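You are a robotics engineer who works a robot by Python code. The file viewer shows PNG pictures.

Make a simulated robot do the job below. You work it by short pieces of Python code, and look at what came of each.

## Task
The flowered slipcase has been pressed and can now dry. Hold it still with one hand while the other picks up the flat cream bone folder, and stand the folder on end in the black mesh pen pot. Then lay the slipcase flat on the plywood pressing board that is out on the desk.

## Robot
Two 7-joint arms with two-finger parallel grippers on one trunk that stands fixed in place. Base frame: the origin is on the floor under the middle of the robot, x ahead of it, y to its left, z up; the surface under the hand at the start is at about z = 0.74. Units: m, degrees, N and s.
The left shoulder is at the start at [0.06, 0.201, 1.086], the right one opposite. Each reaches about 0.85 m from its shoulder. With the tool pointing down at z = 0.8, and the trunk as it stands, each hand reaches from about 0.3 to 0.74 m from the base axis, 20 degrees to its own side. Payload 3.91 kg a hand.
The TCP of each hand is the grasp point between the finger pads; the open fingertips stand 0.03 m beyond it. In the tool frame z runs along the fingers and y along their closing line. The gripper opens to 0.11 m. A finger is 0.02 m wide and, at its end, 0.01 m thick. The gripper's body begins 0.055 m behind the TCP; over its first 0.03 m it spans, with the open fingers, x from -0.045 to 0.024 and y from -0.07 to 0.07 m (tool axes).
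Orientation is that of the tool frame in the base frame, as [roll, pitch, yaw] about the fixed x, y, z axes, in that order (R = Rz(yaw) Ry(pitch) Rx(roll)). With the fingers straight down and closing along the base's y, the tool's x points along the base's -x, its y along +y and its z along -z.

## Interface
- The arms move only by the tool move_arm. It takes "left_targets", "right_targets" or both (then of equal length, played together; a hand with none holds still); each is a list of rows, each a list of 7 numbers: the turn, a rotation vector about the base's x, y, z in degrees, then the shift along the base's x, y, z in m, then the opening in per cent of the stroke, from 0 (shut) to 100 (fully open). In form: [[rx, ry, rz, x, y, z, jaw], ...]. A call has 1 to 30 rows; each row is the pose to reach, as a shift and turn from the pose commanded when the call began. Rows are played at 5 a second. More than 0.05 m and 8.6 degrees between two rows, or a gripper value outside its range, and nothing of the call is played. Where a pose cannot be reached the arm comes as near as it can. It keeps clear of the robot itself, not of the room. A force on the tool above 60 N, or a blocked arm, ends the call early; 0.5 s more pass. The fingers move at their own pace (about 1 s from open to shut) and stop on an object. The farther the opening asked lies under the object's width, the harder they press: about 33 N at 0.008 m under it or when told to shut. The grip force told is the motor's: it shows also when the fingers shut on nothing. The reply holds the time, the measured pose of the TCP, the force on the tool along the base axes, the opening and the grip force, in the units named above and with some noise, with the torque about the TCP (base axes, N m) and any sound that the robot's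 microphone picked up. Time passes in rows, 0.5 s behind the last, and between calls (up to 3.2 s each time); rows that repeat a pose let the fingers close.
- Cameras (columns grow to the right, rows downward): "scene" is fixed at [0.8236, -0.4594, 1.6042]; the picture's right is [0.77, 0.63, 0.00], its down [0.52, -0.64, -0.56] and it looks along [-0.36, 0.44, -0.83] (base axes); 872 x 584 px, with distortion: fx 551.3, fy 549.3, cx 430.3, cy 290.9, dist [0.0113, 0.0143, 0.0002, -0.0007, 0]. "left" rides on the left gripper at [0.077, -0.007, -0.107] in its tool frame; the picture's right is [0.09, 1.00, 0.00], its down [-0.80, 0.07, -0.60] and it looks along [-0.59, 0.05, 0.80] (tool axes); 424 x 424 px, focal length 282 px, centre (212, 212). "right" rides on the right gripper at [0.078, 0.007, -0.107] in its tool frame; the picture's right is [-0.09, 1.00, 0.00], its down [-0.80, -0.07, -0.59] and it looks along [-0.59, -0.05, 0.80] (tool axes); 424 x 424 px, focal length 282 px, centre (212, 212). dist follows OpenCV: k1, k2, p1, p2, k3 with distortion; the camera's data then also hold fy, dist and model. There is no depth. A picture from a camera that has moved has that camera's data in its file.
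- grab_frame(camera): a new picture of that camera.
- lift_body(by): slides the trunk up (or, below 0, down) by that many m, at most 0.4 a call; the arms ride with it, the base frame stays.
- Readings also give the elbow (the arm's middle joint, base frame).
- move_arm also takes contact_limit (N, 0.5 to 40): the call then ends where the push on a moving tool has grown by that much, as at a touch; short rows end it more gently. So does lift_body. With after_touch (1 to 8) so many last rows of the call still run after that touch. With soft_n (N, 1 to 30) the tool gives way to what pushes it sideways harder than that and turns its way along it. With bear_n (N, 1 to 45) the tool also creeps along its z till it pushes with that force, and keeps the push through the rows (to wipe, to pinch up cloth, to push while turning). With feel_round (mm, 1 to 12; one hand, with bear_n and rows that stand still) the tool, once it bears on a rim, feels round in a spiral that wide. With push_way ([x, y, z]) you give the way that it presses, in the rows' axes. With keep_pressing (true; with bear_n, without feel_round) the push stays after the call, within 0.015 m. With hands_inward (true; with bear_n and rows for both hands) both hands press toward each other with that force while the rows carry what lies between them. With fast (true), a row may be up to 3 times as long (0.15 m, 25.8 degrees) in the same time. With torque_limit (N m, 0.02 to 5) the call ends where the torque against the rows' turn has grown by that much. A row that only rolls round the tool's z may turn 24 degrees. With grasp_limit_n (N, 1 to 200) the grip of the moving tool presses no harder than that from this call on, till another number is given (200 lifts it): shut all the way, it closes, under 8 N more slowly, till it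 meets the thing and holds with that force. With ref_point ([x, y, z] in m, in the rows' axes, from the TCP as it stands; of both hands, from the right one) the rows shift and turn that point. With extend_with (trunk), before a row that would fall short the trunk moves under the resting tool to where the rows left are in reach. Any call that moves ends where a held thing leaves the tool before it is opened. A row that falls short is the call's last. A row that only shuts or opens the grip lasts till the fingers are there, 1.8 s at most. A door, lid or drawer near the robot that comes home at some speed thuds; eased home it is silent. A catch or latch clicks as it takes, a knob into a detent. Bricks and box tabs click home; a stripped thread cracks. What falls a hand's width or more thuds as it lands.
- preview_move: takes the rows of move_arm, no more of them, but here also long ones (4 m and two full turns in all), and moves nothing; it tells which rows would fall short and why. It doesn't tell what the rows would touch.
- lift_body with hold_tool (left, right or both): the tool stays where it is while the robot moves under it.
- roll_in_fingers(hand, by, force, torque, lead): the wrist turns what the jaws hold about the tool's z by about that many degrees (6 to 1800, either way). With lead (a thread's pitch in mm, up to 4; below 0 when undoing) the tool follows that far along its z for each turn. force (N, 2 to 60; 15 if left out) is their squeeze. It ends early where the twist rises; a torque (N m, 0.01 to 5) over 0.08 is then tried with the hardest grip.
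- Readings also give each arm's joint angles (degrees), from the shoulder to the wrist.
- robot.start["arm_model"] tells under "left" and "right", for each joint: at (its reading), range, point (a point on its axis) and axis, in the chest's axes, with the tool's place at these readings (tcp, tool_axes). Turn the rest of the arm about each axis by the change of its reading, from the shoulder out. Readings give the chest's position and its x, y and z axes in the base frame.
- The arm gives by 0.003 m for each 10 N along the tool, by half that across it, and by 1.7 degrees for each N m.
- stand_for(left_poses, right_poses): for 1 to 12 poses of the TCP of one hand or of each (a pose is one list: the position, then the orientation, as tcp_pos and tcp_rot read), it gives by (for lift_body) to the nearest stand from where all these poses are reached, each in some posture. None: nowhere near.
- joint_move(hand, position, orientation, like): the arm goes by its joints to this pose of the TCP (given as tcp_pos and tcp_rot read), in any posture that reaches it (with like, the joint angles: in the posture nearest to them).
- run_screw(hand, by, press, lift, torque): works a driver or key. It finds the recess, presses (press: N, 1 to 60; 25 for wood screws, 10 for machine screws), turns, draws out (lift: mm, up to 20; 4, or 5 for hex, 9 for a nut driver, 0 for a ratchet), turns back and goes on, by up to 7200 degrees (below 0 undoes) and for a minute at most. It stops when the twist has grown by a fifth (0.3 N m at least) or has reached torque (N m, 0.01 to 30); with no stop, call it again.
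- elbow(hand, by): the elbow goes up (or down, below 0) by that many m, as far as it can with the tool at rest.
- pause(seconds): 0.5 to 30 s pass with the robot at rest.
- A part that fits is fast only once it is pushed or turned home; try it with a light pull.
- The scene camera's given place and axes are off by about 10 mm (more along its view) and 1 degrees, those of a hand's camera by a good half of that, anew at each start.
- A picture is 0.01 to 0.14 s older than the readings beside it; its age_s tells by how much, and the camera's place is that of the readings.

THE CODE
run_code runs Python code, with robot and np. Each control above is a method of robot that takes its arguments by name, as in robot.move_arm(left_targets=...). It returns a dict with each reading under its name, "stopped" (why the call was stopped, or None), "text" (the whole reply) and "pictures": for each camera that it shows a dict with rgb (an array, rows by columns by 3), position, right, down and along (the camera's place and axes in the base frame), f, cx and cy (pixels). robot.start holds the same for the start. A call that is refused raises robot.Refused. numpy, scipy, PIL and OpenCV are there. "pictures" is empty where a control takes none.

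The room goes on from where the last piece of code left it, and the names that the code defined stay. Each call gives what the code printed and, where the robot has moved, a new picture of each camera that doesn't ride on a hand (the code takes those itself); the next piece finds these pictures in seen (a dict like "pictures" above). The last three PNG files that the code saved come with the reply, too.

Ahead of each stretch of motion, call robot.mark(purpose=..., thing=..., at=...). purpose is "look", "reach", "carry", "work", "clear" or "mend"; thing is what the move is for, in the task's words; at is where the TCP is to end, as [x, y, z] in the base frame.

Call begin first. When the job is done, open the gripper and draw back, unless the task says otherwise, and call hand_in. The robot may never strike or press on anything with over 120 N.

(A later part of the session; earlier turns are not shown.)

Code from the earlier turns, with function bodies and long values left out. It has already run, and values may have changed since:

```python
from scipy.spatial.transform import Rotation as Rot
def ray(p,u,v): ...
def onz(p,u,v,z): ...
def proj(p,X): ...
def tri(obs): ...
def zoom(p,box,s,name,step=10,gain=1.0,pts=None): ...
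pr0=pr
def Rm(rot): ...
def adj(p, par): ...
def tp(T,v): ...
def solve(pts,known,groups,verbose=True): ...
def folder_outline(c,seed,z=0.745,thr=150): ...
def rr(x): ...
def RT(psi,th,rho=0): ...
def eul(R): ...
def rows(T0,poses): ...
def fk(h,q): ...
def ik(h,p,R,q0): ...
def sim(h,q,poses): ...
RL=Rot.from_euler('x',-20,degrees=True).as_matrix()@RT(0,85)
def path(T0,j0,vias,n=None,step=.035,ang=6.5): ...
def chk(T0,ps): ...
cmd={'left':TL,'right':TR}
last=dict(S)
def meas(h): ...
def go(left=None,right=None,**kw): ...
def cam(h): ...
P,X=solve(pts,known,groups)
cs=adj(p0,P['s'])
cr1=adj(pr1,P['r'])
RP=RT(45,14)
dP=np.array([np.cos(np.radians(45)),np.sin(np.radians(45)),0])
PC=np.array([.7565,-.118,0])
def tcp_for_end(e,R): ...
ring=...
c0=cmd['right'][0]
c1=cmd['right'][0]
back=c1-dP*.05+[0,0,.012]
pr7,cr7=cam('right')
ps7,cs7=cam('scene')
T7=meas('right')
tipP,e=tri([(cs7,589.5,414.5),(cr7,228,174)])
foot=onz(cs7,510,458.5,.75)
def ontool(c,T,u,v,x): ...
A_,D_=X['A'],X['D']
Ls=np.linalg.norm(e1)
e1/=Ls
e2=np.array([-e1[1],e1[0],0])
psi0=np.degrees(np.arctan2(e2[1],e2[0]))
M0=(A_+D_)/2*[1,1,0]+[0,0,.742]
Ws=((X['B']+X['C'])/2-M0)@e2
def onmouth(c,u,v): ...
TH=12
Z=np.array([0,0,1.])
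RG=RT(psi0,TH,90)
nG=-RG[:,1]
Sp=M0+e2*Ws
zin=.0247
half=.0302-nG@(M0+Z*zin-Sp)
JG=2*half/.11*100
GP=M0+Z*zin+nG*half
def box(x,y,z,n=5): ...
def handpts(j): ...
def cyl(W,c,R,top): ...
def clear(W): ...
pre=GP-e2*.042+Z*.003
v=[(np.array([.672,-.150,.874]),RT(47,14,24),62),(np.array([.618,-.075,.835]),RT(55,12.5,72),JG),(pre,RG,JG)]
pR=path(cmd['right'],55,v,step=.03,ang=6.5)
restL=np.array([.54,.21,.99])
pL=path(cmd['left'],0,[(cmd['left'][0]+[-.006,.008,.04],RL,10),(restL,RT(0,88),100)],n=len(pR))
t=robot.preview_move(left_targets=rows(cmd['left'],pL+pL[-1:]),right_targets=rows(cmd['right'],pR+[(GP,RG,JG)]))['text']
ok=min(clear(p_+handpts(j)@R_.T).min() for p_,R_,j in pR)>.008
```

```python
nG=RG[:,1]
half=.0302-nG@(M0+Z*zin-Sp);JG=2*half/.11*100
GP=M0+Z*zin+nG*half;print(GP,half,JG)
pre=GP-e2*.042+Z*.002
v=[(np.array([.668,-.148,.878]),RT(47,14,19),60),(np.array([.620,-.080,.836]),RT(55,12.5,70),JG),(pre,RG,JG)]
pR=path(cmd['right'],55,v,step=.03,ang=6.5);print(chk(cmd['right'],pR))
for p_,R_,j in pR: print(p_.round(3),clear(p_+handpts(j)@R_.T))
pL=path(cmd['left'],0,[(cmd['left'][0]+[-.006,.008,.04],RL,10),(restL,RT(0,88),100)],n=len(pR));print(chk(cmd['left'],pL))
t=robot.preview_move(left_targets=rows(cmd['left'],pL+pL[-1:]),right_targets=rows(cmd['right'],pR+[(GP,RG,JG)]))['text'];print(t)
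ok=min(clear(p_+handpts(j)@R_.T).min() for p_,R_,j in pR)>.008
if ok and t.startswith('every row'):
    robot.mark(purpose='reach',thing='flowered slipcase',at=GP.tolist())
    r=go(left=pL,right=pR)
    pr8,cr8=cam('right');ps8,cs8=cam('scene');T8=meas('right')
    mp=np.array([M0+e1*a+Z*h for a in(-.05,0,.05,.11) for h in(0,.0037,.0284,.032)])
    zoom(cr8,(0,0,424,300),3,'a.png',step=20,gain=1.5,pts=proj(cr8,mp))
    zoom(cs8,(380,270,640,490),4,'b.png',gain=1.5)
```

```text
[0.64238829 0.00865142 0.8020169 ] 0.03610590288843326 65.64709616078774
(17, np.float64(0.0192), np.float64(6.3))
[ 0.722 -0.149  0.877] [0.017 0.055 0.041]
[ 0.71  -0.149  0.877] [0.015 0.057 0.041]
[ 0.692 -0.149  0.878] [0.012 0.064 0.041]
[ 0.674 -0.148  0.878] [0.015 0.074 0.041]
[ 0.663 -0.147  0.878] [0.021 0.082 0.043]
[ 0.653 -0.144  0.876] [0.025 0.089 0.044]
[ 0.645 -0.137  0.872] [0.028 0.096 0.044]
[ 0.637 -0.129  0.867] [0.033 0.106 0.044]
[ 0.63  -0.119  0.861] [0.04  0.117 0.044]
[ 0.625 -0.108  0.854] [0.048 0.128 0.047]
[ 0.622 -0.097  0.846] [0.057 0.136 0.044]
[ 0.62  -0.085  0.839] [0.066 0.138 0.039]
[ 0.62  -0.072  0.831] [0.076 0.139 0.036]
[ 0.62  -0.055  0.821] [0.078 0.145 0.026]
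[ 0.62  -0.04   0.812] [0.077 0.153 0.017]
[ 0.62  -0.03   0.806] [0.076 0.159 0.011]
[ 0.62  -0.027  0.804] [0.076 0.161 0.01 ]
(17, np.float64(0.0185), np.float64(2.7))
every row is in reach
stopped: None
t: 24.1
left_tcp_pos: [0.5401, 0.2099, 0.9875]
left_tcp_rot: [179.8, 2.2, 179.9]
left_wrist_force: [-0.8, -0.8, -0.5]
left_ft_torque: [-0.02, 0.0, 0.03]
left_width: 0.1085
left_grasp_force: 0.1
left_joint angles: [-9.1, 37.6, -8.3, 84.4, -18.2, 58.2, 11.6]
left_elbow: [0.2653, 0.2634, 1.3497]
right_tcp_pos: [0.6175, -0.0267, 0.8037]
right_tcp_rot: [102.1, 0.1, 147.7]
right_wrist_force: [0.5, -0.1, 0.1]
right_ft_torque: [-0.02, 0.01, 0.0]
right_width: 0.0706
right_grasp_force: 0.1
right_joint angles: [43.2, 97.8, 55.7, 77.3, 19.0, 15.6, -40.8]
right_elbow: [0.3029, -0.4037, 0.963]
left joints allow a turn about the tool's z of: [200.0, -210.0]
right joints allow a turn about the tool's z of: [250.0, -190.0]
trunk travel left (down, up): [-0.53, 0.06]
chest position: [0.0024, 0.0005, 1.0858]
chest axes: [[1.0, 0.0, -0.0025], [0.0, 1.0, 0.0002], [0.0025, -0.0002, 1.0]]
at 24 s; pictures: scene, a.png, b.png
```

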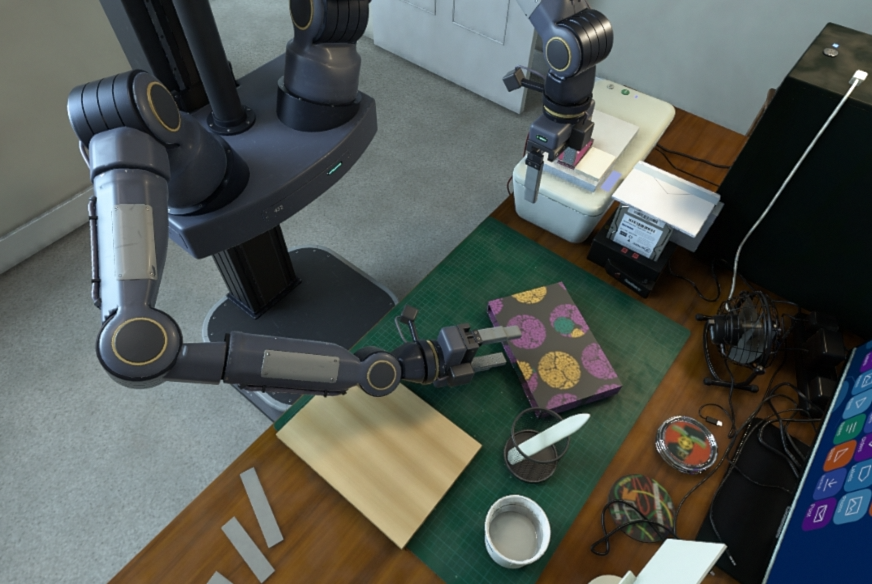

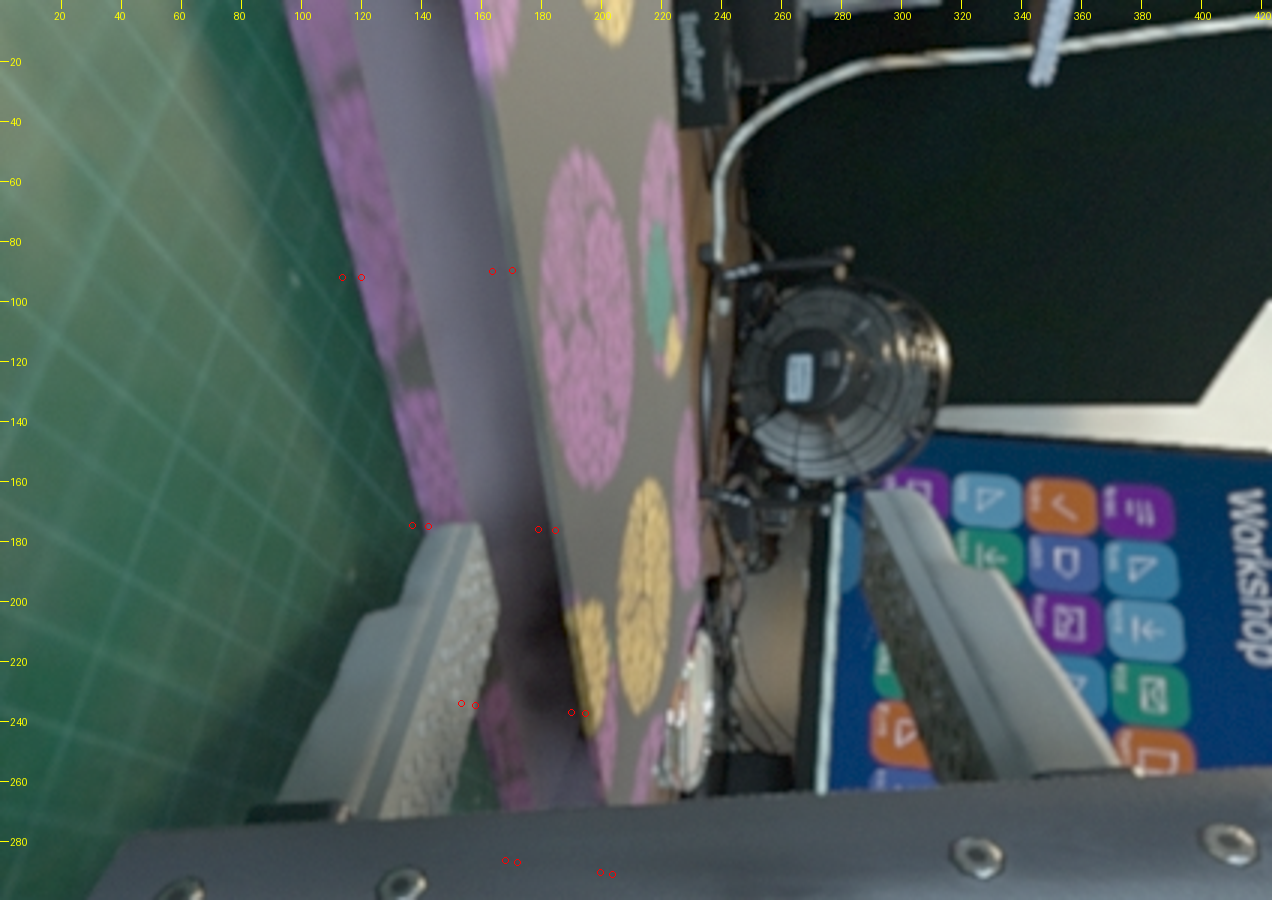

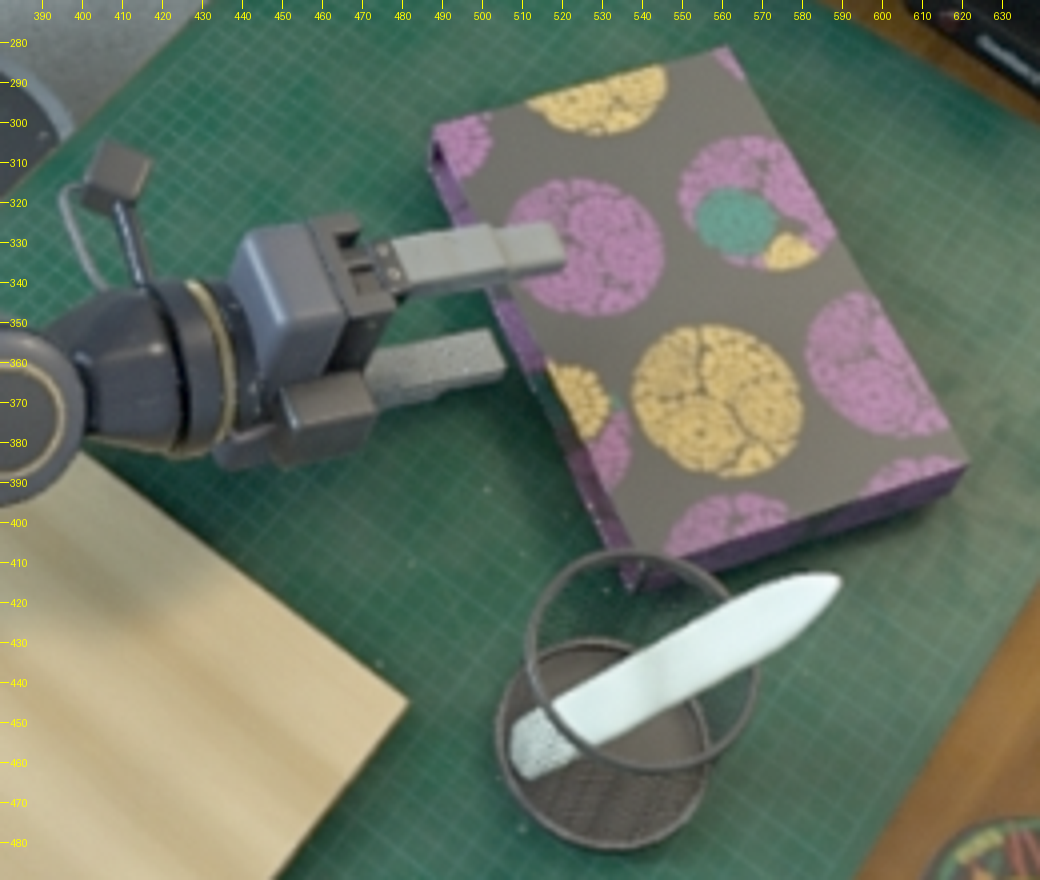

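```python
GPc=GP+Z*.0005+np.array([.0015,0,0])
pR=path(cmd['right'],JG,[(GPc,RG,JG)],n=6);print(chk(cmd['right'],pR))
r=go(right=pR)
pr9,cr9=cam('right');ps9,cs9=cam('scene');T9=meas('right')
zoom(cr9,(0,0,424,300),3,'a.png',step=20,gain=1.5,pts=proj(cr9,mp))
zoom(cs9,(380,270,640,490),4,'b.png',gain=1.5)
```

```text
(6, np.float64(0.0119), np.float64(0.0))
stopped: None
t: 25.7
left_tcp_pos: [0.5393, 0.2108, 0.9873]
left_tcp_rot: [179.8, 2.2, 179.9]
left_wrist_force: [-0.2, -1.3, -0.4]
left_ft_torque: [0.0, 0.01, 0.02]
left_width: 0.1085
left_grasp_force: 0.1
left_joint angles: [-9.1, 37.6, -8.3, 84.5, -18.2, 58.0, 11.6]
left_elbow: [0.2631, 0.2616, 1.3489]
right_tcp_pos: [0.6422, 0.0074, 0.8019]
right_tcp_rot: [102.1, 0.0, 147.7]
right_wrist_force: [0.2, 0.1, 0.4]
right_ft_torque: [0.0, -0.03, 0.0]
right_width: 0.0706
right_grasp_force: 0.0
right_joint angles: [36.4, 100.3, 56.6, 70.3, 19.6, 15.6, -39.6]
right_elbow: [0.3309, -0.3661, 0.9626]
right joints allow a turn about the tool's z of: [240.0, -190.0]
trunk travel left (down, up): [-0.53, 0.06]
chest position: [0.0025, 0.0007, 1.0858]
chest axes: [[1.0, 0.0, -0.0026], [0.0, 1.0, 0.0], [0.0026, 0.0, 1.0]]
at 26 s; pictures: scene, a.png, b.png
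```

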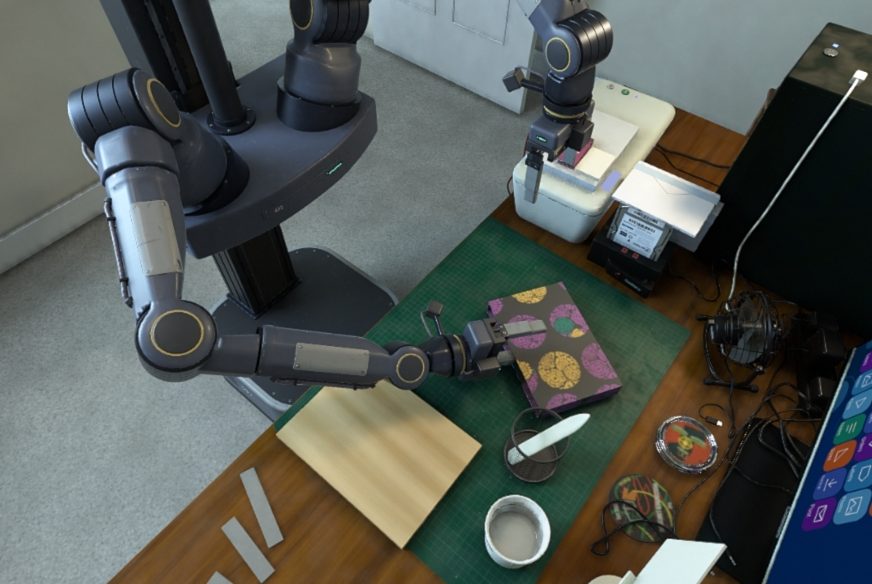

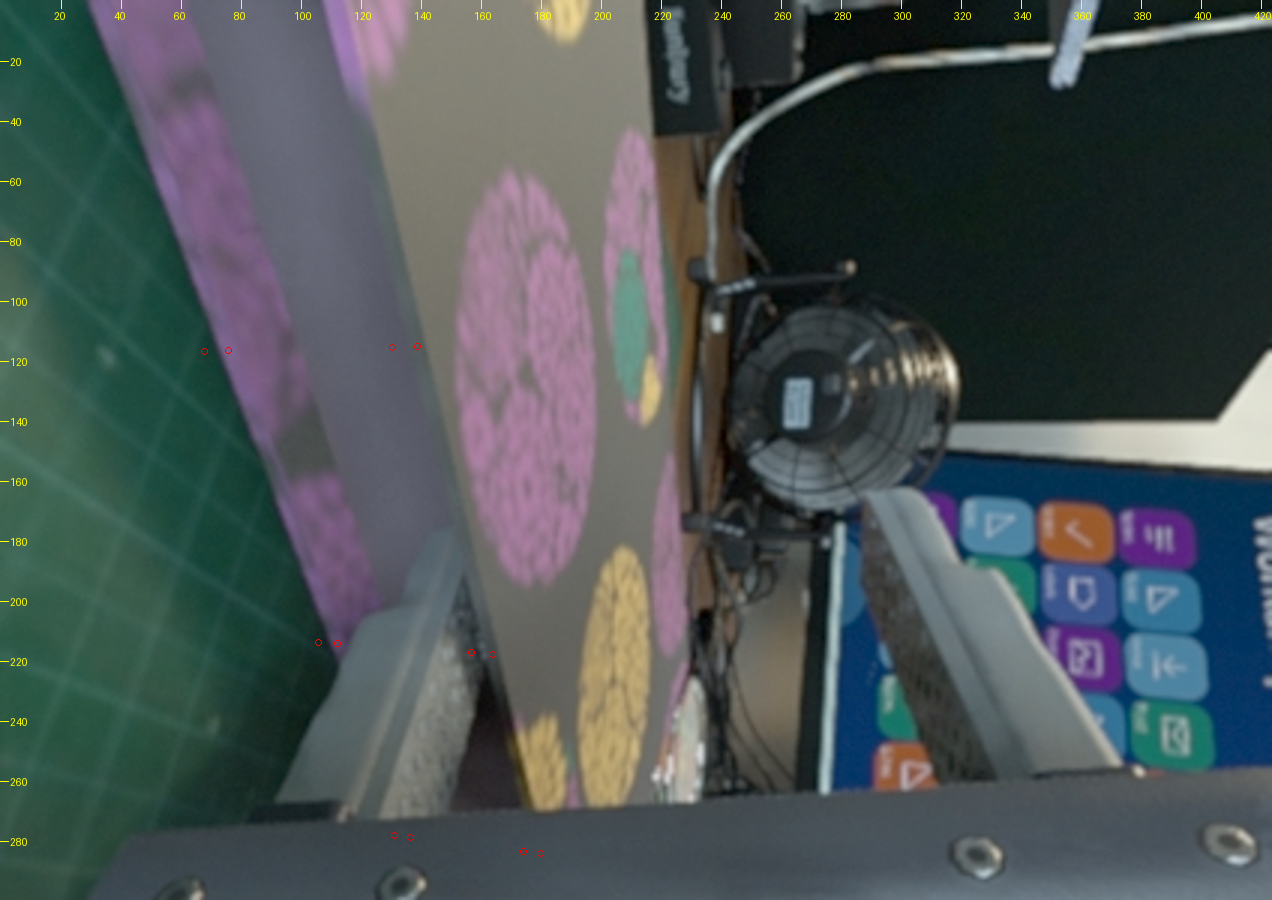

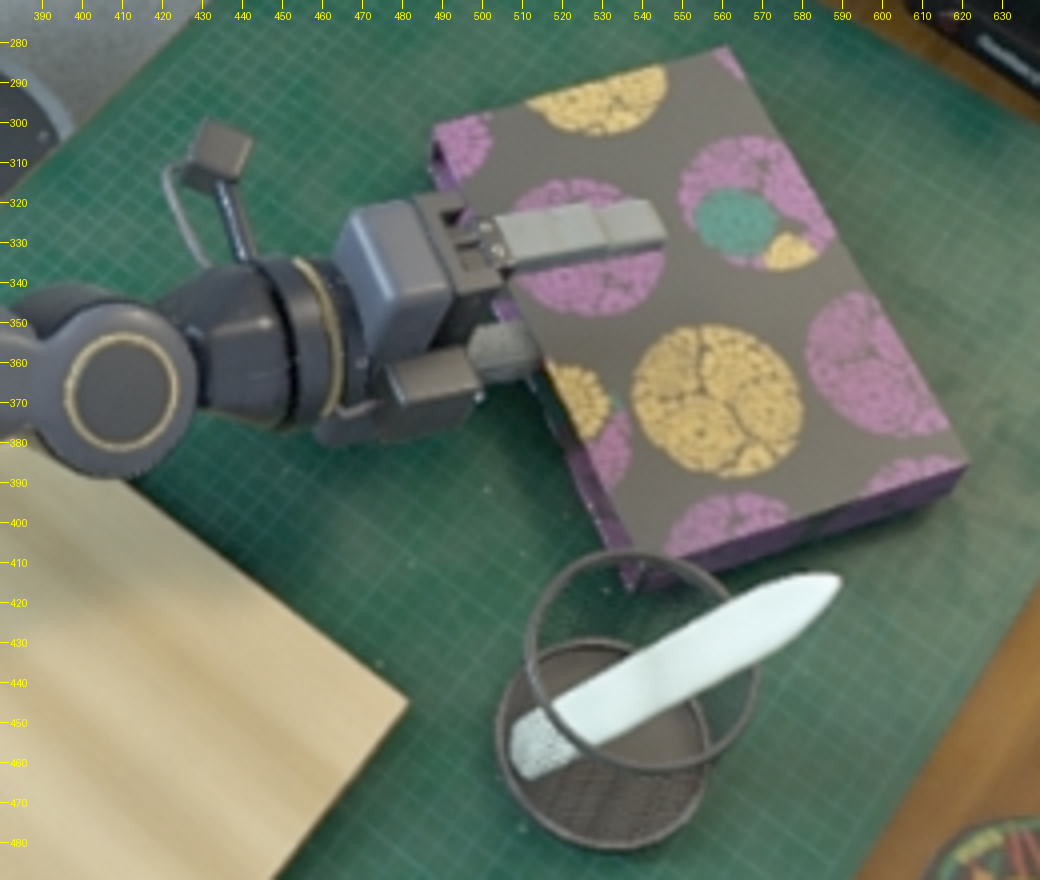

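```python
js=[56,46,36,26,16,7,0,0]
pR=[(GPc+Z*.0015*min(1,(i+1)/7),RG,j) for i,j in enumerate(js)]
r=go(right=pR,grasp_limit_n=22)
pr10,cr10=cam('right');ps10,cs10=cam('scene');T10=meas('right')
# slipcase corners, tipped by TH about the spine
Rt=Rot.from_rotvec(-e1*np.radians(TH)).as_matrix()
corn0=np.array([M0+e1*a*Ls/2+e2*b*Ws+Z*h for h in(.032,0) for a,b in((-1,0),(-1,1),(1,1),(1,0))])
corn=Sp+(corn0-Sp)@Rt.T;print(corn.round(3))
cornT=(corn-T10[0])@T10[1];print(cornT.round(4))
zoom(cr10,(0,0,424,300),3,'a.png',step=20,gain=1.5,pts=proj(cr10,corn))
zoom(cs10,(380,270,640,490),4,'b.png',gain=1.5,pts=proj(cs10,corn))
```

```text
stopped: None
t: 30.1
left_tcp_pos: [0.5394, 0.2108, 0.9874]
left_tcp_rot: [179.8, 2.2, 179.9]
left_wrist_force: [-0.4, -0.7, 0.8]
left_ft_torque: [0.01, 0.01, 0.0]
left_width: 0.1085
left_grasp_force: 0.0
left_joint angles: [-9.1, 37.6, -8.3, 84.5, -18.2, 58.0, 11.6]
left_elbow: [0.2631, 0.2616, 1.3489]
right_tcp_pos: [0.6432, 0.0082, 0.8046]
right_tcp_rot: [102.2, 0.0, 147.8]
right_wrist_force: [-0.1, 0.6, 0.5]
right_ft_torque: [-0.05, 0.03, 0.01]
right_width: 0.0018
right_grasp_force: 20.1
right_joint angles: [36.3, 100.0, 56.6, 70.6, 19.7, 15.2, -39.4]
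right_elbow: [0.3289, -0.3685, 0.9617]
right joints allow a turn about the tool's z of: [240.0, -190.0]
trunk travel left (down, up): [-0.53, 0.06]
chest position: [0.0026, 0.0007, 1.0858]
chest axes: [[1.0, 0.0, -0.0027], [0.0, 1.0, 0.0], [0.0027, 0.0, 1.0]]
[[ 0.551  0.069  0.803]
 [ 0.626  0.189  0.773]
 [ 0.812  0.072  0.773]
 [ 0.737 -0.048  0.803]
 [ 0.547  0.064  0.772]
 [ 0.623  0.183  0.742]
 [ 0.808  0.066  0.742]
 [ 0.733 -0.054  0.772]]
[[ 0.1108 -0.0007  0.0026]
 [ 0.1106 -0.0002  0.1472]
 [-0.1091 -0.0002  0.147 ]
 [-0.1089 -0.0008  0.0024]
 [ 0.1108 -0.0327  0.0027]
 [ 0.1107 -0.0322  0.1473]
 [-0.1091 -0.0322  0.1471]
 [-0.1089 -0.0328  0.0025]]
at 30 s; pictures: scene, a.png, b.png
```

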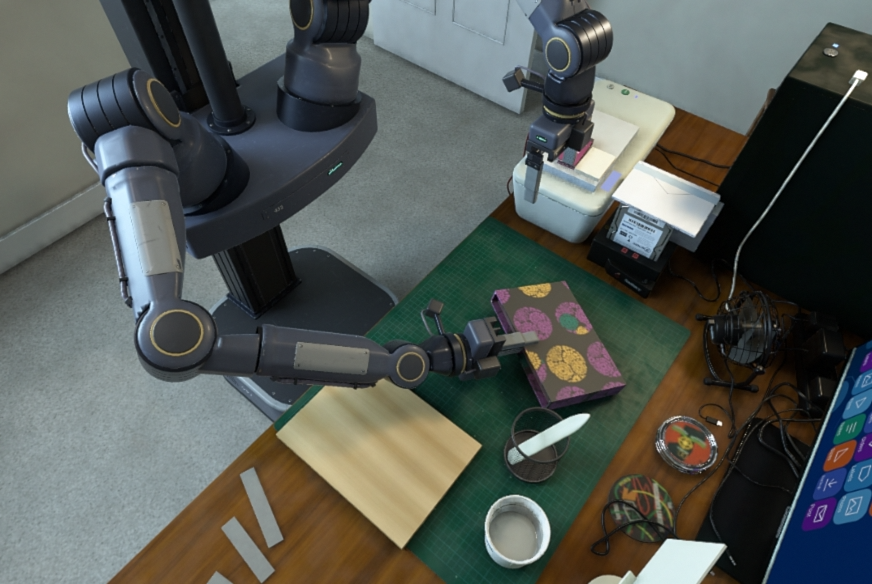

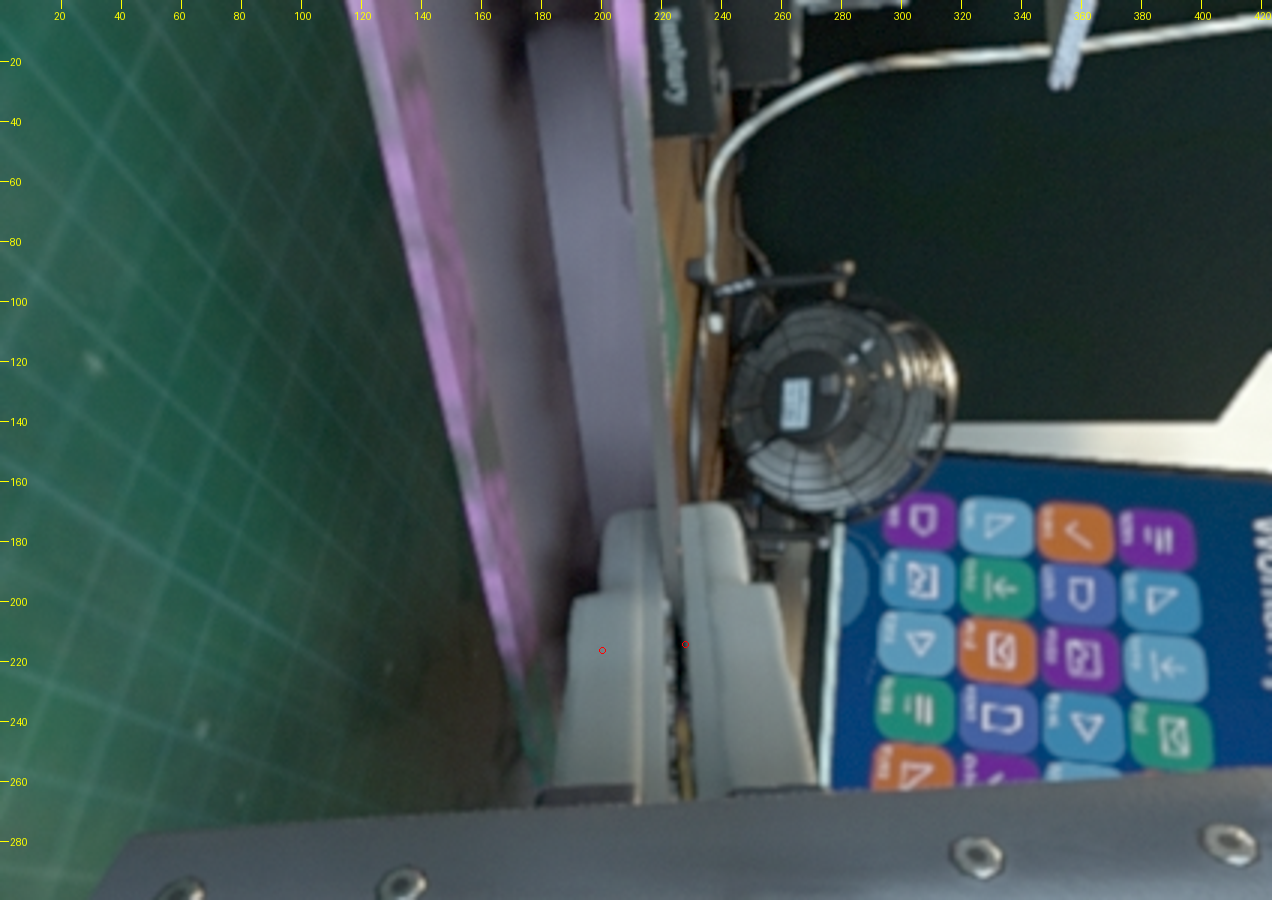

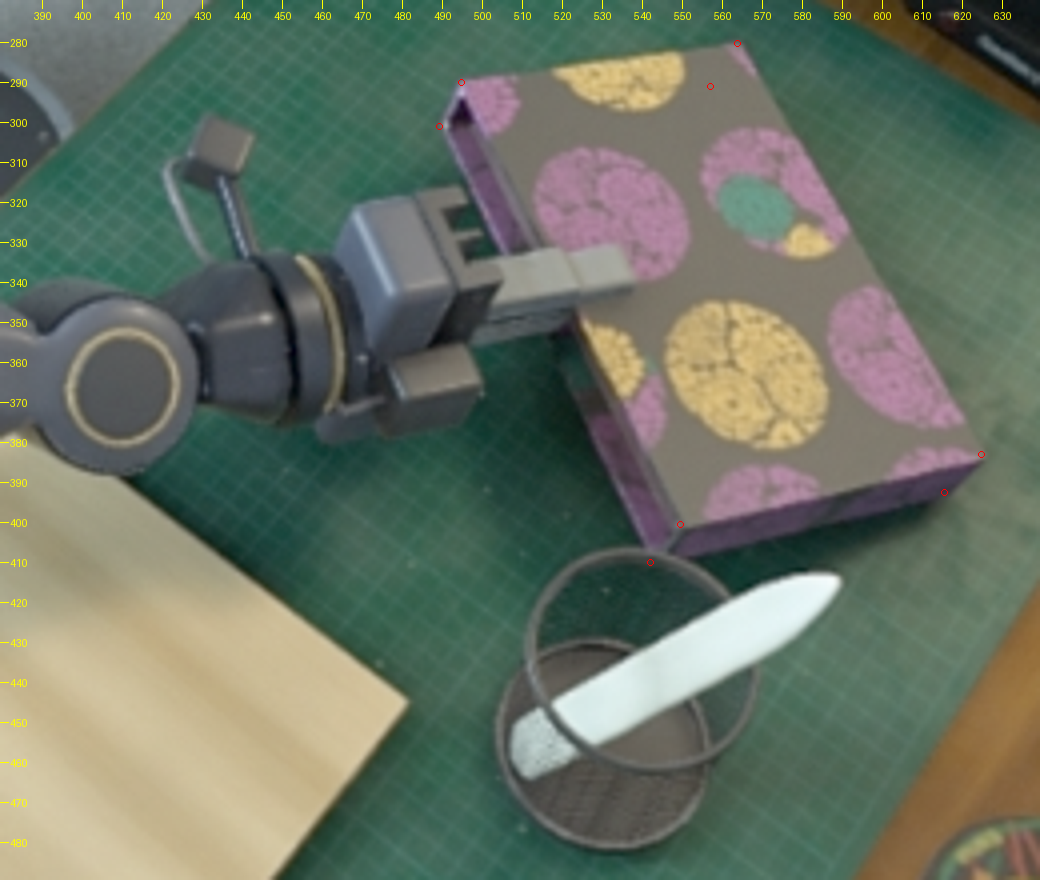

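```python
spT=np.array([.001,-.0303,.147]);caseT=box((-.109,.111),(-.0303,.002),(.0026,.147),n=12)
psiP,thP=89,11;RB=RT(psiP,thP,90);e2P=np.array([np.cos(np.radians(psiP)),np.sin(np.radians(psiP)),0])
cP=np.array([.559,-.248,.7542]);SpP=cP+e2P*Ws/2;PP=SpP-RB@spT;print(PP)
c2=cmd['right'][0]
v=[(c2+[-.018,-.002,.04],RT(60,12,90),0),(np.array([.555,-.10,.865]),RT(74,11,90),0),(np.array([.548,-.25,.858]),RT(86,11,90),0),(PP+Z*.010,RB,0)]
pR=path(cmd['right'],0,v,step=.025,ang=5);print(chk(cmd['right'],pR))
for p_,R_,j in pR: print(p_.round(3),clear(p_+handpts(j)@R_.T),clear(p_+caseT@R_.T))
after=[(PP,RB,0),(PP+[-.025,-.042,0],RT(80,thP,90),60),(PP+[-.06,-.07,.05],RT(72,16,90),80),(PP+[-.08,-.07,.14],RT(65,25,90),100)]
sim('right',last['right_joint angles'],v+after)
print(robot.preview_move(right_targets=rows(cmd['right'],pR+after))['text'])
```

```text
[ 0.55884428 -0.31421996  0.81199223]
(19, np.float64(0.0305), np.float64(3.1))
[0.642 0.009 0.809] [0.067 0.162 0.022] [0.028 0.147 0.006]
[0.637 0.008 0.823] [0.071 0.165 0.036] [0.03  0.149 0.02 ]
[0.629 0.007 0.841] [0.077 0.171 0.055] [0.034 0.153 0.039]
[0.616 0.002 0.849] [0.085 0.177 0.063] [0.037 0.156 0.047]
[ 0.6   -0.014  0.855] [0.094 0.18  0.069] [0.039 0.153 0.054]
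[ 0.582 -0.037  0.86 ] [0.105 0.181 0.072] [0.041 0.147 0.059]
[ 0.567 -0.063  0.863] [0.117 0.181 0.069] [0.046 0.14  0.063]
[ 0.557 -0.089  0.865] [0.128 0.178 0.065] [0.048 0.133 0.065]
[ 0.554 -0.112  0.865] [0.135 0.172 0.065] [0.046 0.123 0.065]
[ 0.552 -0.136  0.865] [0.143 0.167 0.065] [0.045 0.113 0.065]
[ 0.55  -0.162  0.864] [0.15  0.163 0.064] [0.044 0.105 0.064]
[ 0.549 -0.188  0.863] [0.156 0.162 0.063] [0.044 0.1   0.063]
[ 0.548 -0.213  0.861] [0.165 0.164 0.062] [0.045 0.096 0.061]
[ 0.548 -0.238  0.859] [0.175 0.168 0.06 ] [0.047 0.094 0.057]
[ 0.548 -0.261  0.856] [0.185 0.173 0.056] [0.049 0.093 0.049]
[ 0.551 -0.283  0.845] [0.194 0.176 0.046] [0.052 0.09  0.036]
[ 0.555 -0.301  0.833] [0.201 0.18  0.045] [0.055 0.086 0.021]
[ 0.558 -0.311  0.825] [0.206 0.182 0.037] [0.058 0.084 0.013]
[ 0.559 -0.314  0.822] [0.207 0.182 0.035] [0.059 0.083 0.01 ]
[0.626 0.007 0.844] [ 37.  94.  56.  77.  21.  14. -37.] 0.0 elb [ 0.33 -0.38  0.99] wr [ 0.53 -0.17  0.89]
[ 0.555 -0.1    0.865] [ 49.  80.  48.  84.  17.  39. -33.] 0.0 elb [ 0.28 -0.46  1.06] wr [ 0.5  -0.29  0.9 ]
[ 0.548 -0.25   0.858] [ 51.  79.  43.  58.  10.  78. -30.] 0.0 elb [ 0.27 -0.47  1.06] wr [ 0.53 -0.45  0.9 ]
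[ 0.559 -0.314  0.822] [ 46.  89.  41.  30.   7.  99. -31.] 0.0 elb [ 0.29 -0.43  1.01] wr [ 0.56 -0.52  0.86]
[ 0.559 -0.314  0.812] [ 46.  91.  41.  27.   7. 100. -32.] 0.0 elb [ 0.3  -0.43  1.  ] wr [ 0.56 -0.52  0.85]
[ 0.534 -0.356  0.812] [ 56.  85.  41.  40.   9.  91. -33.] 0.0 elb [ 0.25 -0.47  1.02] wr [ 0.5  -0.55  0.85]
[ 0.499 -0.384  0.862] [ 67.  70.  42.  63.  11.  77. -32.] 0.0 elb [ 0.19 -0.51  1.09] wr [ 0.44 -0.57  0.92]
[ 0.479 -0.384  0.952] [ 72.  50.  45.  82.  15.  65. -25.] 0.0 elb [ 0.14 -0.51  1.2 ] wr [ 0.4  -0.55  1.04]
every row is in reach
at 30 s; pictures: scene
```

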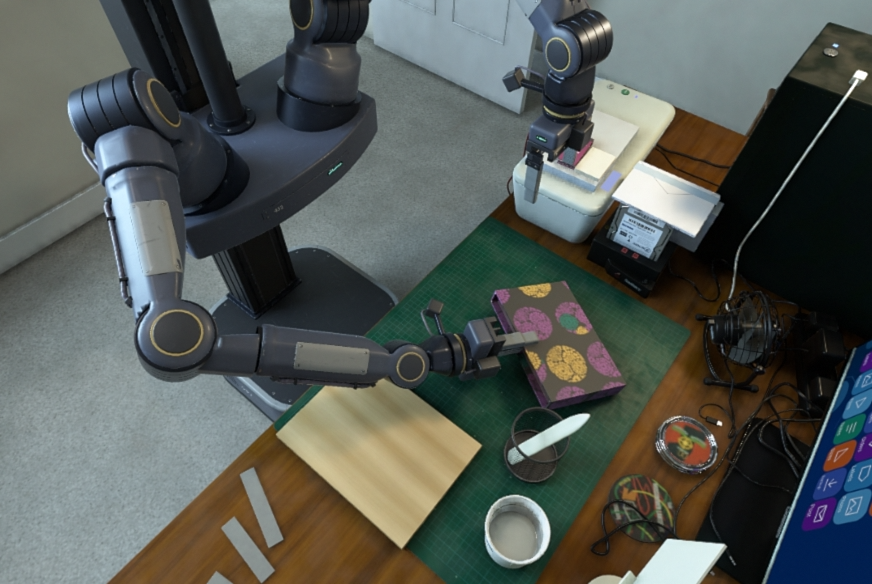

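```python
cr=adj(pr0,P['r'])
print([onz(cr,0,v_,.74)[:2].round(2).tolist() for v_ in(30,80,130,180)],[onz(cs,u_,583,.74)[:2].round(2).tolist() for u_ in(110,180,260)])
robot.mark(purpose='carry',thing='flowered slipcase, onto the plywood pressing board',at=PP.tolist())
r=go(right=pR)
pr11,cr11=cam('right');ps11,cs11=cam('scene');T11=meas('right')
cT=cornT+[0,.002,0];cw=T11[0]+cT@T11[1].T;print(cw.round(4))
zoom(cr11,(0,0,424,300),3,'a.png',step=20,gain=1.5,pts=proj(cr11,cw))
zoom(cs11,(240,320,520,584),4,'b.png',gain=1.3,pts=proj(cs11,cw))
```

```text
[[0.41, -0.53], [0.47, -0.57], [0.54, -0.61], [0.63, -0.66]] [[0.41, -0.62], [0.48, -0.56], [0.57, -0.5]]
stopped: stopped in row 8 (right hand): the held thing left the tool; the commanded pose is now the measured one
t: 32.0
left_tcp_pos: [0.5392, 0.2103, 0.9874]
left_tcp_rot: [179.8, 2.2, 179.9]
left_wrist_force: [-0.4, 0.5, 0.4]
left_ft_torque: [-0.01, -0.01, 0.02]
left_width: 0.1085
left_grasp_force: 0.0
left_joint angles: [-9.0, 37.6, -8.3, 84.5, -18.2, 58.1, 11.6]
left_elbow: [0.2624, 0.2636, 1.3475]
right_tcp_pos: [0.558, -0.0825, 0.8638]
right_tcp_rot: [101.2, 0.1, 162.0]
right_wrist_force: [0.1, 0.0, 0.4]
right_ft_torque: [-0.01, 0.01, 0.01]
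right_width: 0.0056
right_grasp_force: 0.0
right_joint angles: [48.2, 81.1, 49.4, 86.4, 17.7, 33.6, -33.6]
right_elbow: [0.2804, -0.452, 1.0507]
right joints allow a turn about the tool's z of: [230.0, -190.0]
trunk travel left (down, up): [-0.53, 0.06]
chest position: [0.0022, 0.0001, 1.0857]
chest axes: [[1.0, 0.0001, -0.0023], [-0.0001, 1.0, 0.0006], [0.0023, -0.0006, 1.0]]
stopped in row 8 (right hand): the held thing left the tool; the commanded pose is now the measured one
[[ 0.4535 -0.0456  0.8644]
 [ 0.4975  0.0893  0.8368]
 [ 0.7064  0.0212  0.8372]
 [ 0.6624 -0.1137  0.8648]
 [ 0.4517 -0.0515  0.833 ]
 [ 0.4957  0.0835  0.8054]
 [ 0.7046  0.0154  0.8058]
 [ 0.6606 -0.1196  0.8333]]
at 32 s; pictures: scene, a.png, b.png
```

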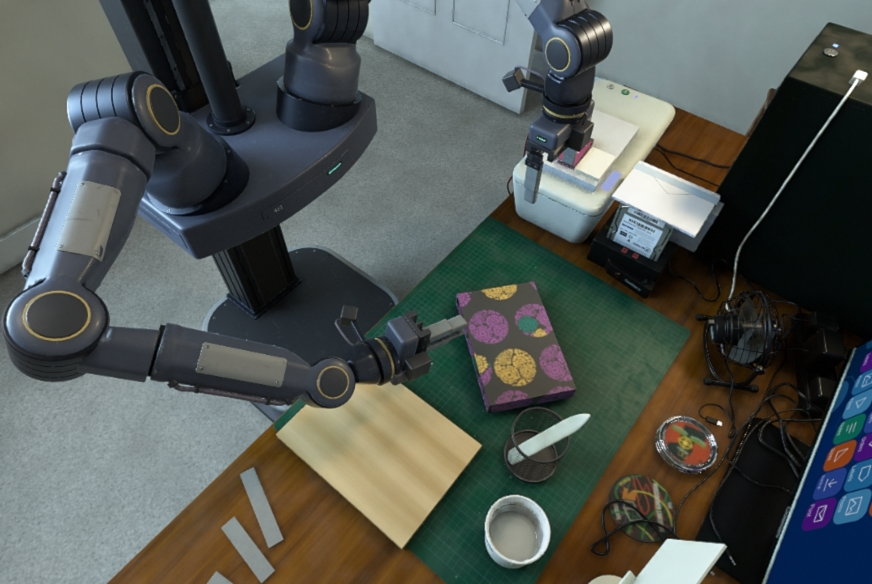

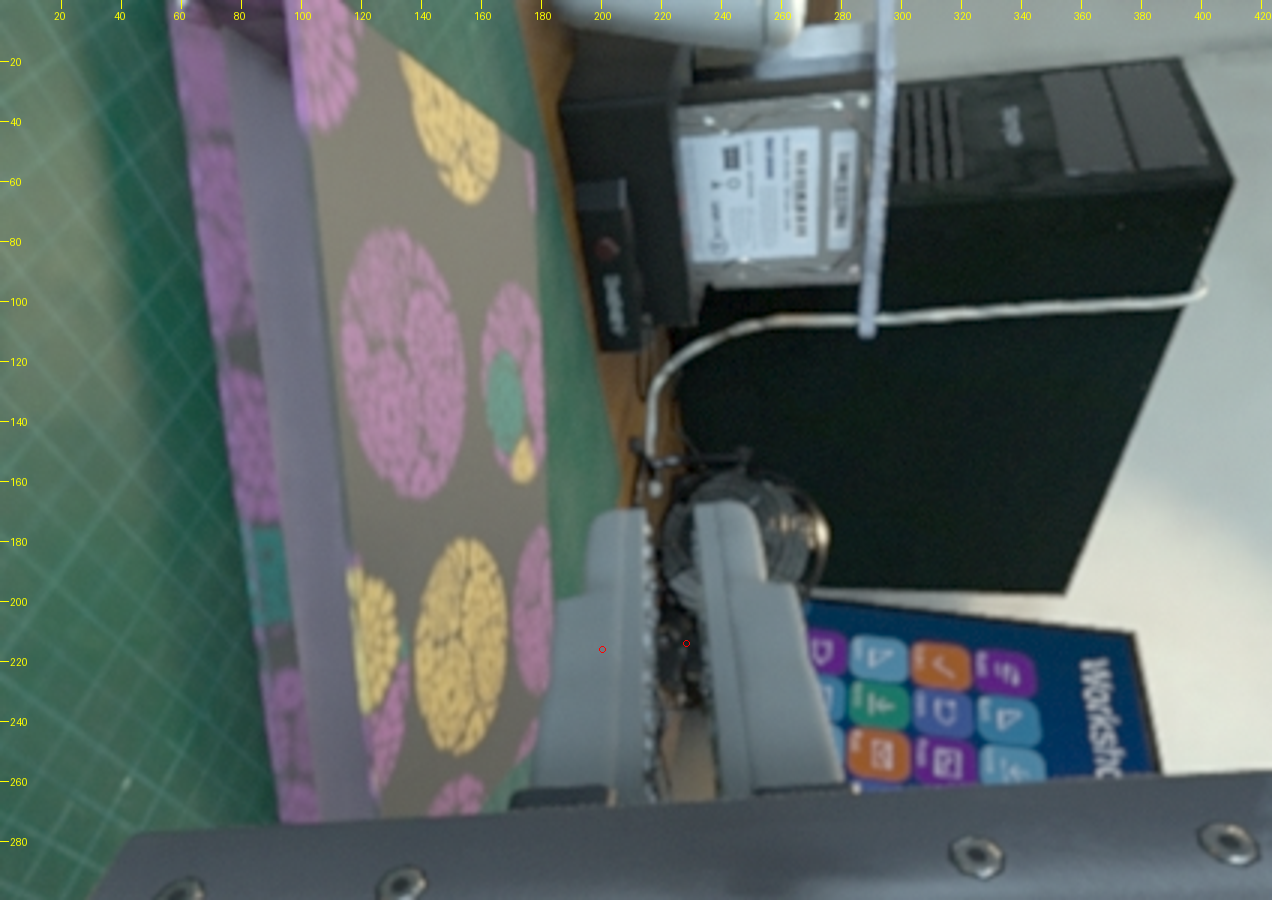

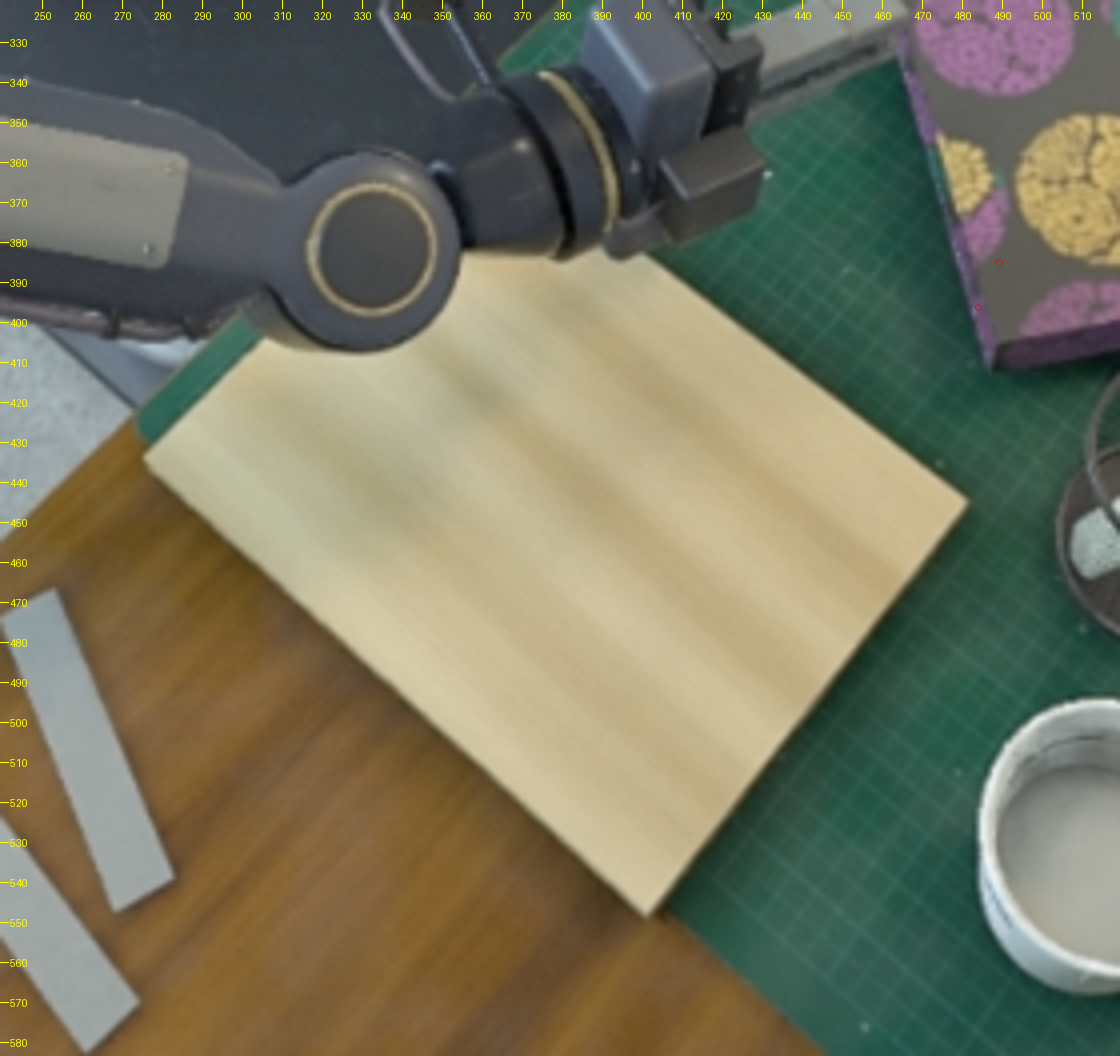

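```python
zoom(cs11,(440,265,600,425),6,'a.png',gain=1.5)
zoom(cs11,(480,390,600,500),6,'b.png',gain=1.5,pts=proj(cs11,ring))
print({k:v for k,v in r.items() if k not in('pictures','text')}.keys())
```

```text
dict_keys(['stopped', 't', 'left_tcp_pos', 'left_tcp_rot', 'left_wrist_force', 'left_ft_torque', 'left_width', 'left_grasp_force', 'left_joint angles', 'left_elbow', 'right_tcp_pos', 'right_tcp_rot', 'right_wrist_force', 'right_ft_torque', 'right_width', 'right_grasp_force', 'right_joint angles', 'right_elbow', "right joints allow a turn about the tool's z of", 'trunk travel left (down, up)', 'chest position', 'chest axes', 'stopped in row 8 (right hand)'])
at 32 s; pictures: a.png, b.png
```

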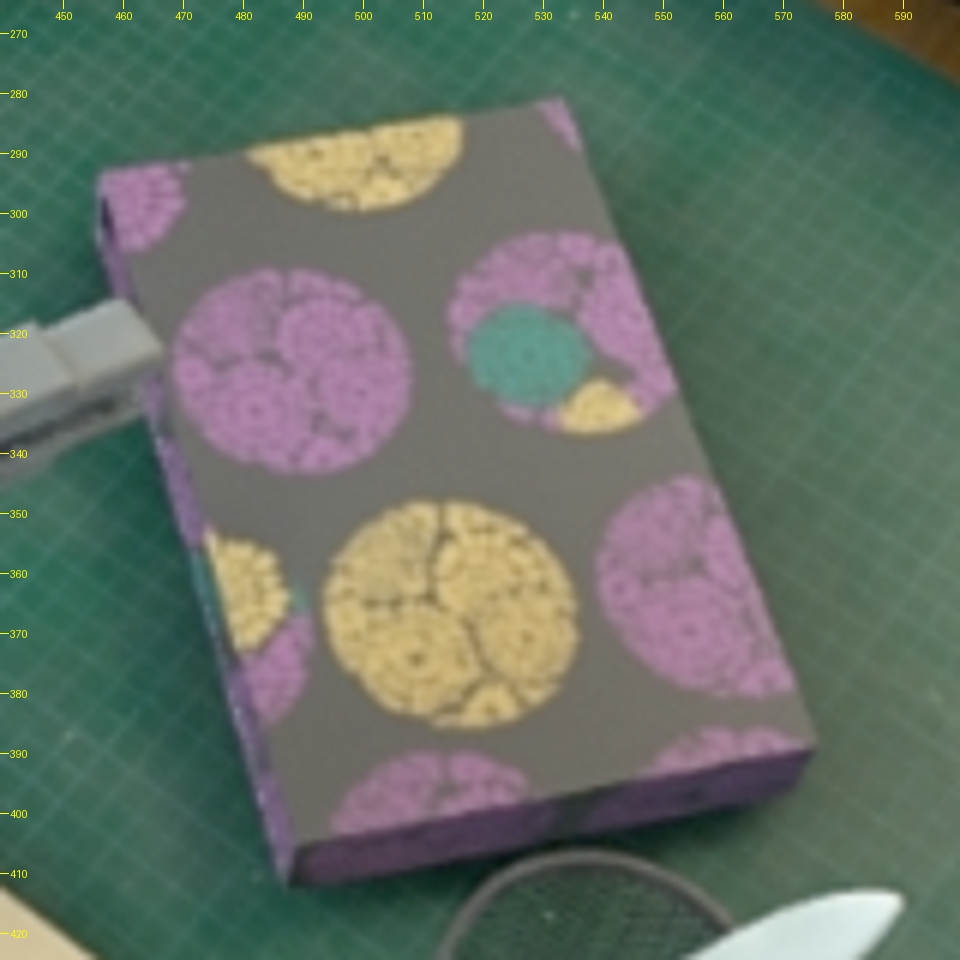

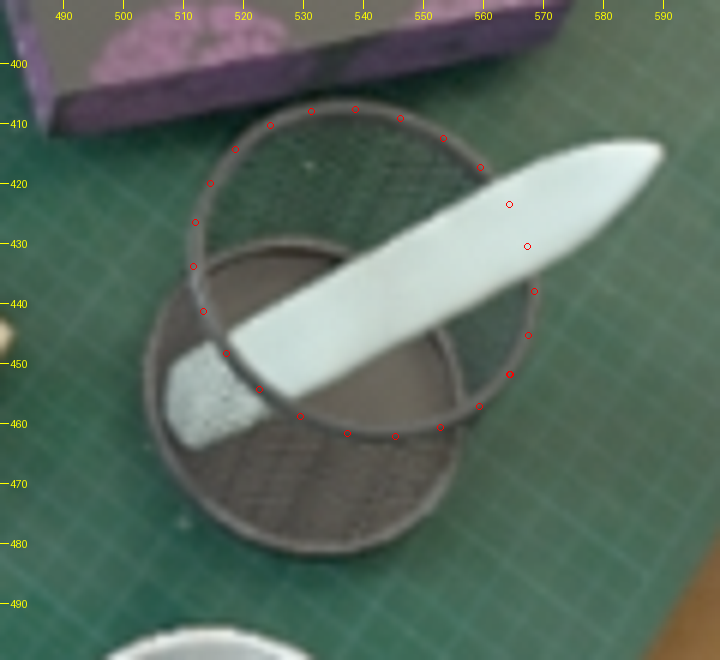

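```python
Q=np.array([onz(cs11,*uv,.774) for uv in[(456,293),(533.3,280.5),(575.7,388.7),(488.3,405.5)]]);print(Q.round(4))
print(onz(cr11,177,50,.774),onz(cr11,133,120,.774),onz(cs11,484.5,324,.774))
e1=(Q[3]-Q[0]+Q[2]-Q[1]);e1/=np.linalg.norm(e1);e2=np.array([-e1[1],e1[0],0]);psi0=np.degrees(np.arctan2(e2[1],e2[0]))
M0=Q.mean(0)-e2*Ws/2;M0[2]=.742;Sp=M0+e2*Ws;print(psi0,M0)
RG=RT(psi0,TH,90);tG=RG[:,2];nG=RG[:,1];zin=.026
half=.0303-nG@(M0+Z*zin-Sp);JG=(2*half+.0015)/.11*100
GP=M0+Z*zin+nG*half+tG*.011;print(GP,half,JG)
pre=GP-e2*.052+Z*.002
v=[(pre-e2*.006+Z*.025,RT(psi0+2,TH,90),JG),(pre,RG,JG)]
pR=path(cmd['right'],8,v,n=9);print(chk(cmd['right'],pR))
for p_,R_,j in pR+[(GP,RG,JG)]:
    W=p_+handpts(j)@R_.T;print(p_.round(3),clear(W),((W[W[:,2]<.78]-M0)@e2).max().round(3) if (W[:,2]<.78).any() else '')
t=robot.preview_move(right_targets=rows(cmd['right'],pR+[(GP,RG,JG)]))['text'];print(t)
ok=min(clear(p_+handpts(j)@R_.T).min() for p_,R_,j in pR)>.007
if ok and t.startswith('every row'):
    robot.mark(purpose='mend',thing='flowered slipcase (grip it again after it slipped)',at=GP.tolist())
    r=go(right=pR,grasp_limit_n=200)
    pr8,cr8=cam('right');ps8,cs8=cam('scene');T8=meas('right')
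    mp=np.array([M0+e1*a+Z*h for a in(-.05,0,.05,.11) for h in(0,.0037,.0284,.032)])
    zoom(cr8,(0,0,424,300),3,'a.png',step=20,gain=1.5,pts=proj(cr8,mp))
    zoom(cs8,(340,270,600,490),4,'b.png',gain=1.5)
```

```text
[[ 0.4904  0.0384  0.774 ]
 [ 0.583   0.1521  0.774 ]
 [ 0.7553  0.0114  0.774 ]
 [ 0.6632 -0.1023  0.774 ]]
[0.58607765 0.1565965  0.774     ] [0.57420307 0.01661963 0.774     ] [0.56921006 0.01750564 0.774     ]
50.81317728408573 [ 0.57729532 -0.03114825  0.742     ]
[ 0.58868309 -0.0171789   0.79988388] 0.03493431100747922 64.88056546814404
(9, np.float64(0.0135), np.float64(4.3))
[ 0.557 -0.082  0.864] [0.128 0.182 0.065] 
[ 0.556 -0.08   0.863] [0.133 0.186 0.064] 
[ 0.554 -0.076  0.859] [0.14  0.193 0.063] 
[ 0.553 -0.072  0.852] [0.145 0.199 0.056] 
[ 0.552 -0.067  0.842] [0.148 0.204 0.049] 
[ 0.552 -0.063  0.831] [0.15  0.208 0.037] -0.021
[ 0.553 -0.06   0.818] [0.149 0.21  0.024] -0.016
[ 0.555 -0.058  0.806] [0.147 0.209 0.012] -0.013
[ 0.556 -0.057  0.802] [0.146 0.208 0.008] -0.012
[ 0.589 -0.017  0.8  ] [0.117 0.2   0.006] 0.04
every row is in reach
stopped: None
t: 34.1
left_tcp_pos: [0.5393, 0.2105, 0.9874]
left_tcp_rot: [179.8, 2.2, 179.9]
left_wrist_force: [0.8, 0.8, 0.3]
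left_ft_torque: [0.03, 0.0, -0.05]
left_width: 0.1085
left_grasp_force: 0.1
left_joint angles: [-9.0, 37.6, -8.3, 84.4, -18.2, 58.1, 11.6]
left_elbow: [0.2624, 0.2636, 1.3475]
right_tcp_pos: [0.5546, -0.0573, 0.8029]
right_tcp_rot: [101.7, -0.3, 141.0]
right_wrist_force: [0.8, 0.2, 0.2]
right_ft_torque: [0.04, -0.02, -0.02]
right_width: 0.0716
right_grasp_force: 0.2
right_joint angles: [59.2, 102.6, 59.4, 95.1, 15.2, 2.7, -47.5]
right_elbow: [0.2291, -0.4406, 0.918]
right joints allow a turn about the tool's z of: [280.0, -210.0]
trunk travel left (down, up): [-0.53, 0.06]
chest position: [0.0021, 0.0004, 1.0858]
chest axes: [[1.0, 0.0, -0.0022], [0.0, 1.0, 0.0003], [0.0022, -0.0003, 1.0]]
at 34 s; pictures: scene, a.png, b.png
```

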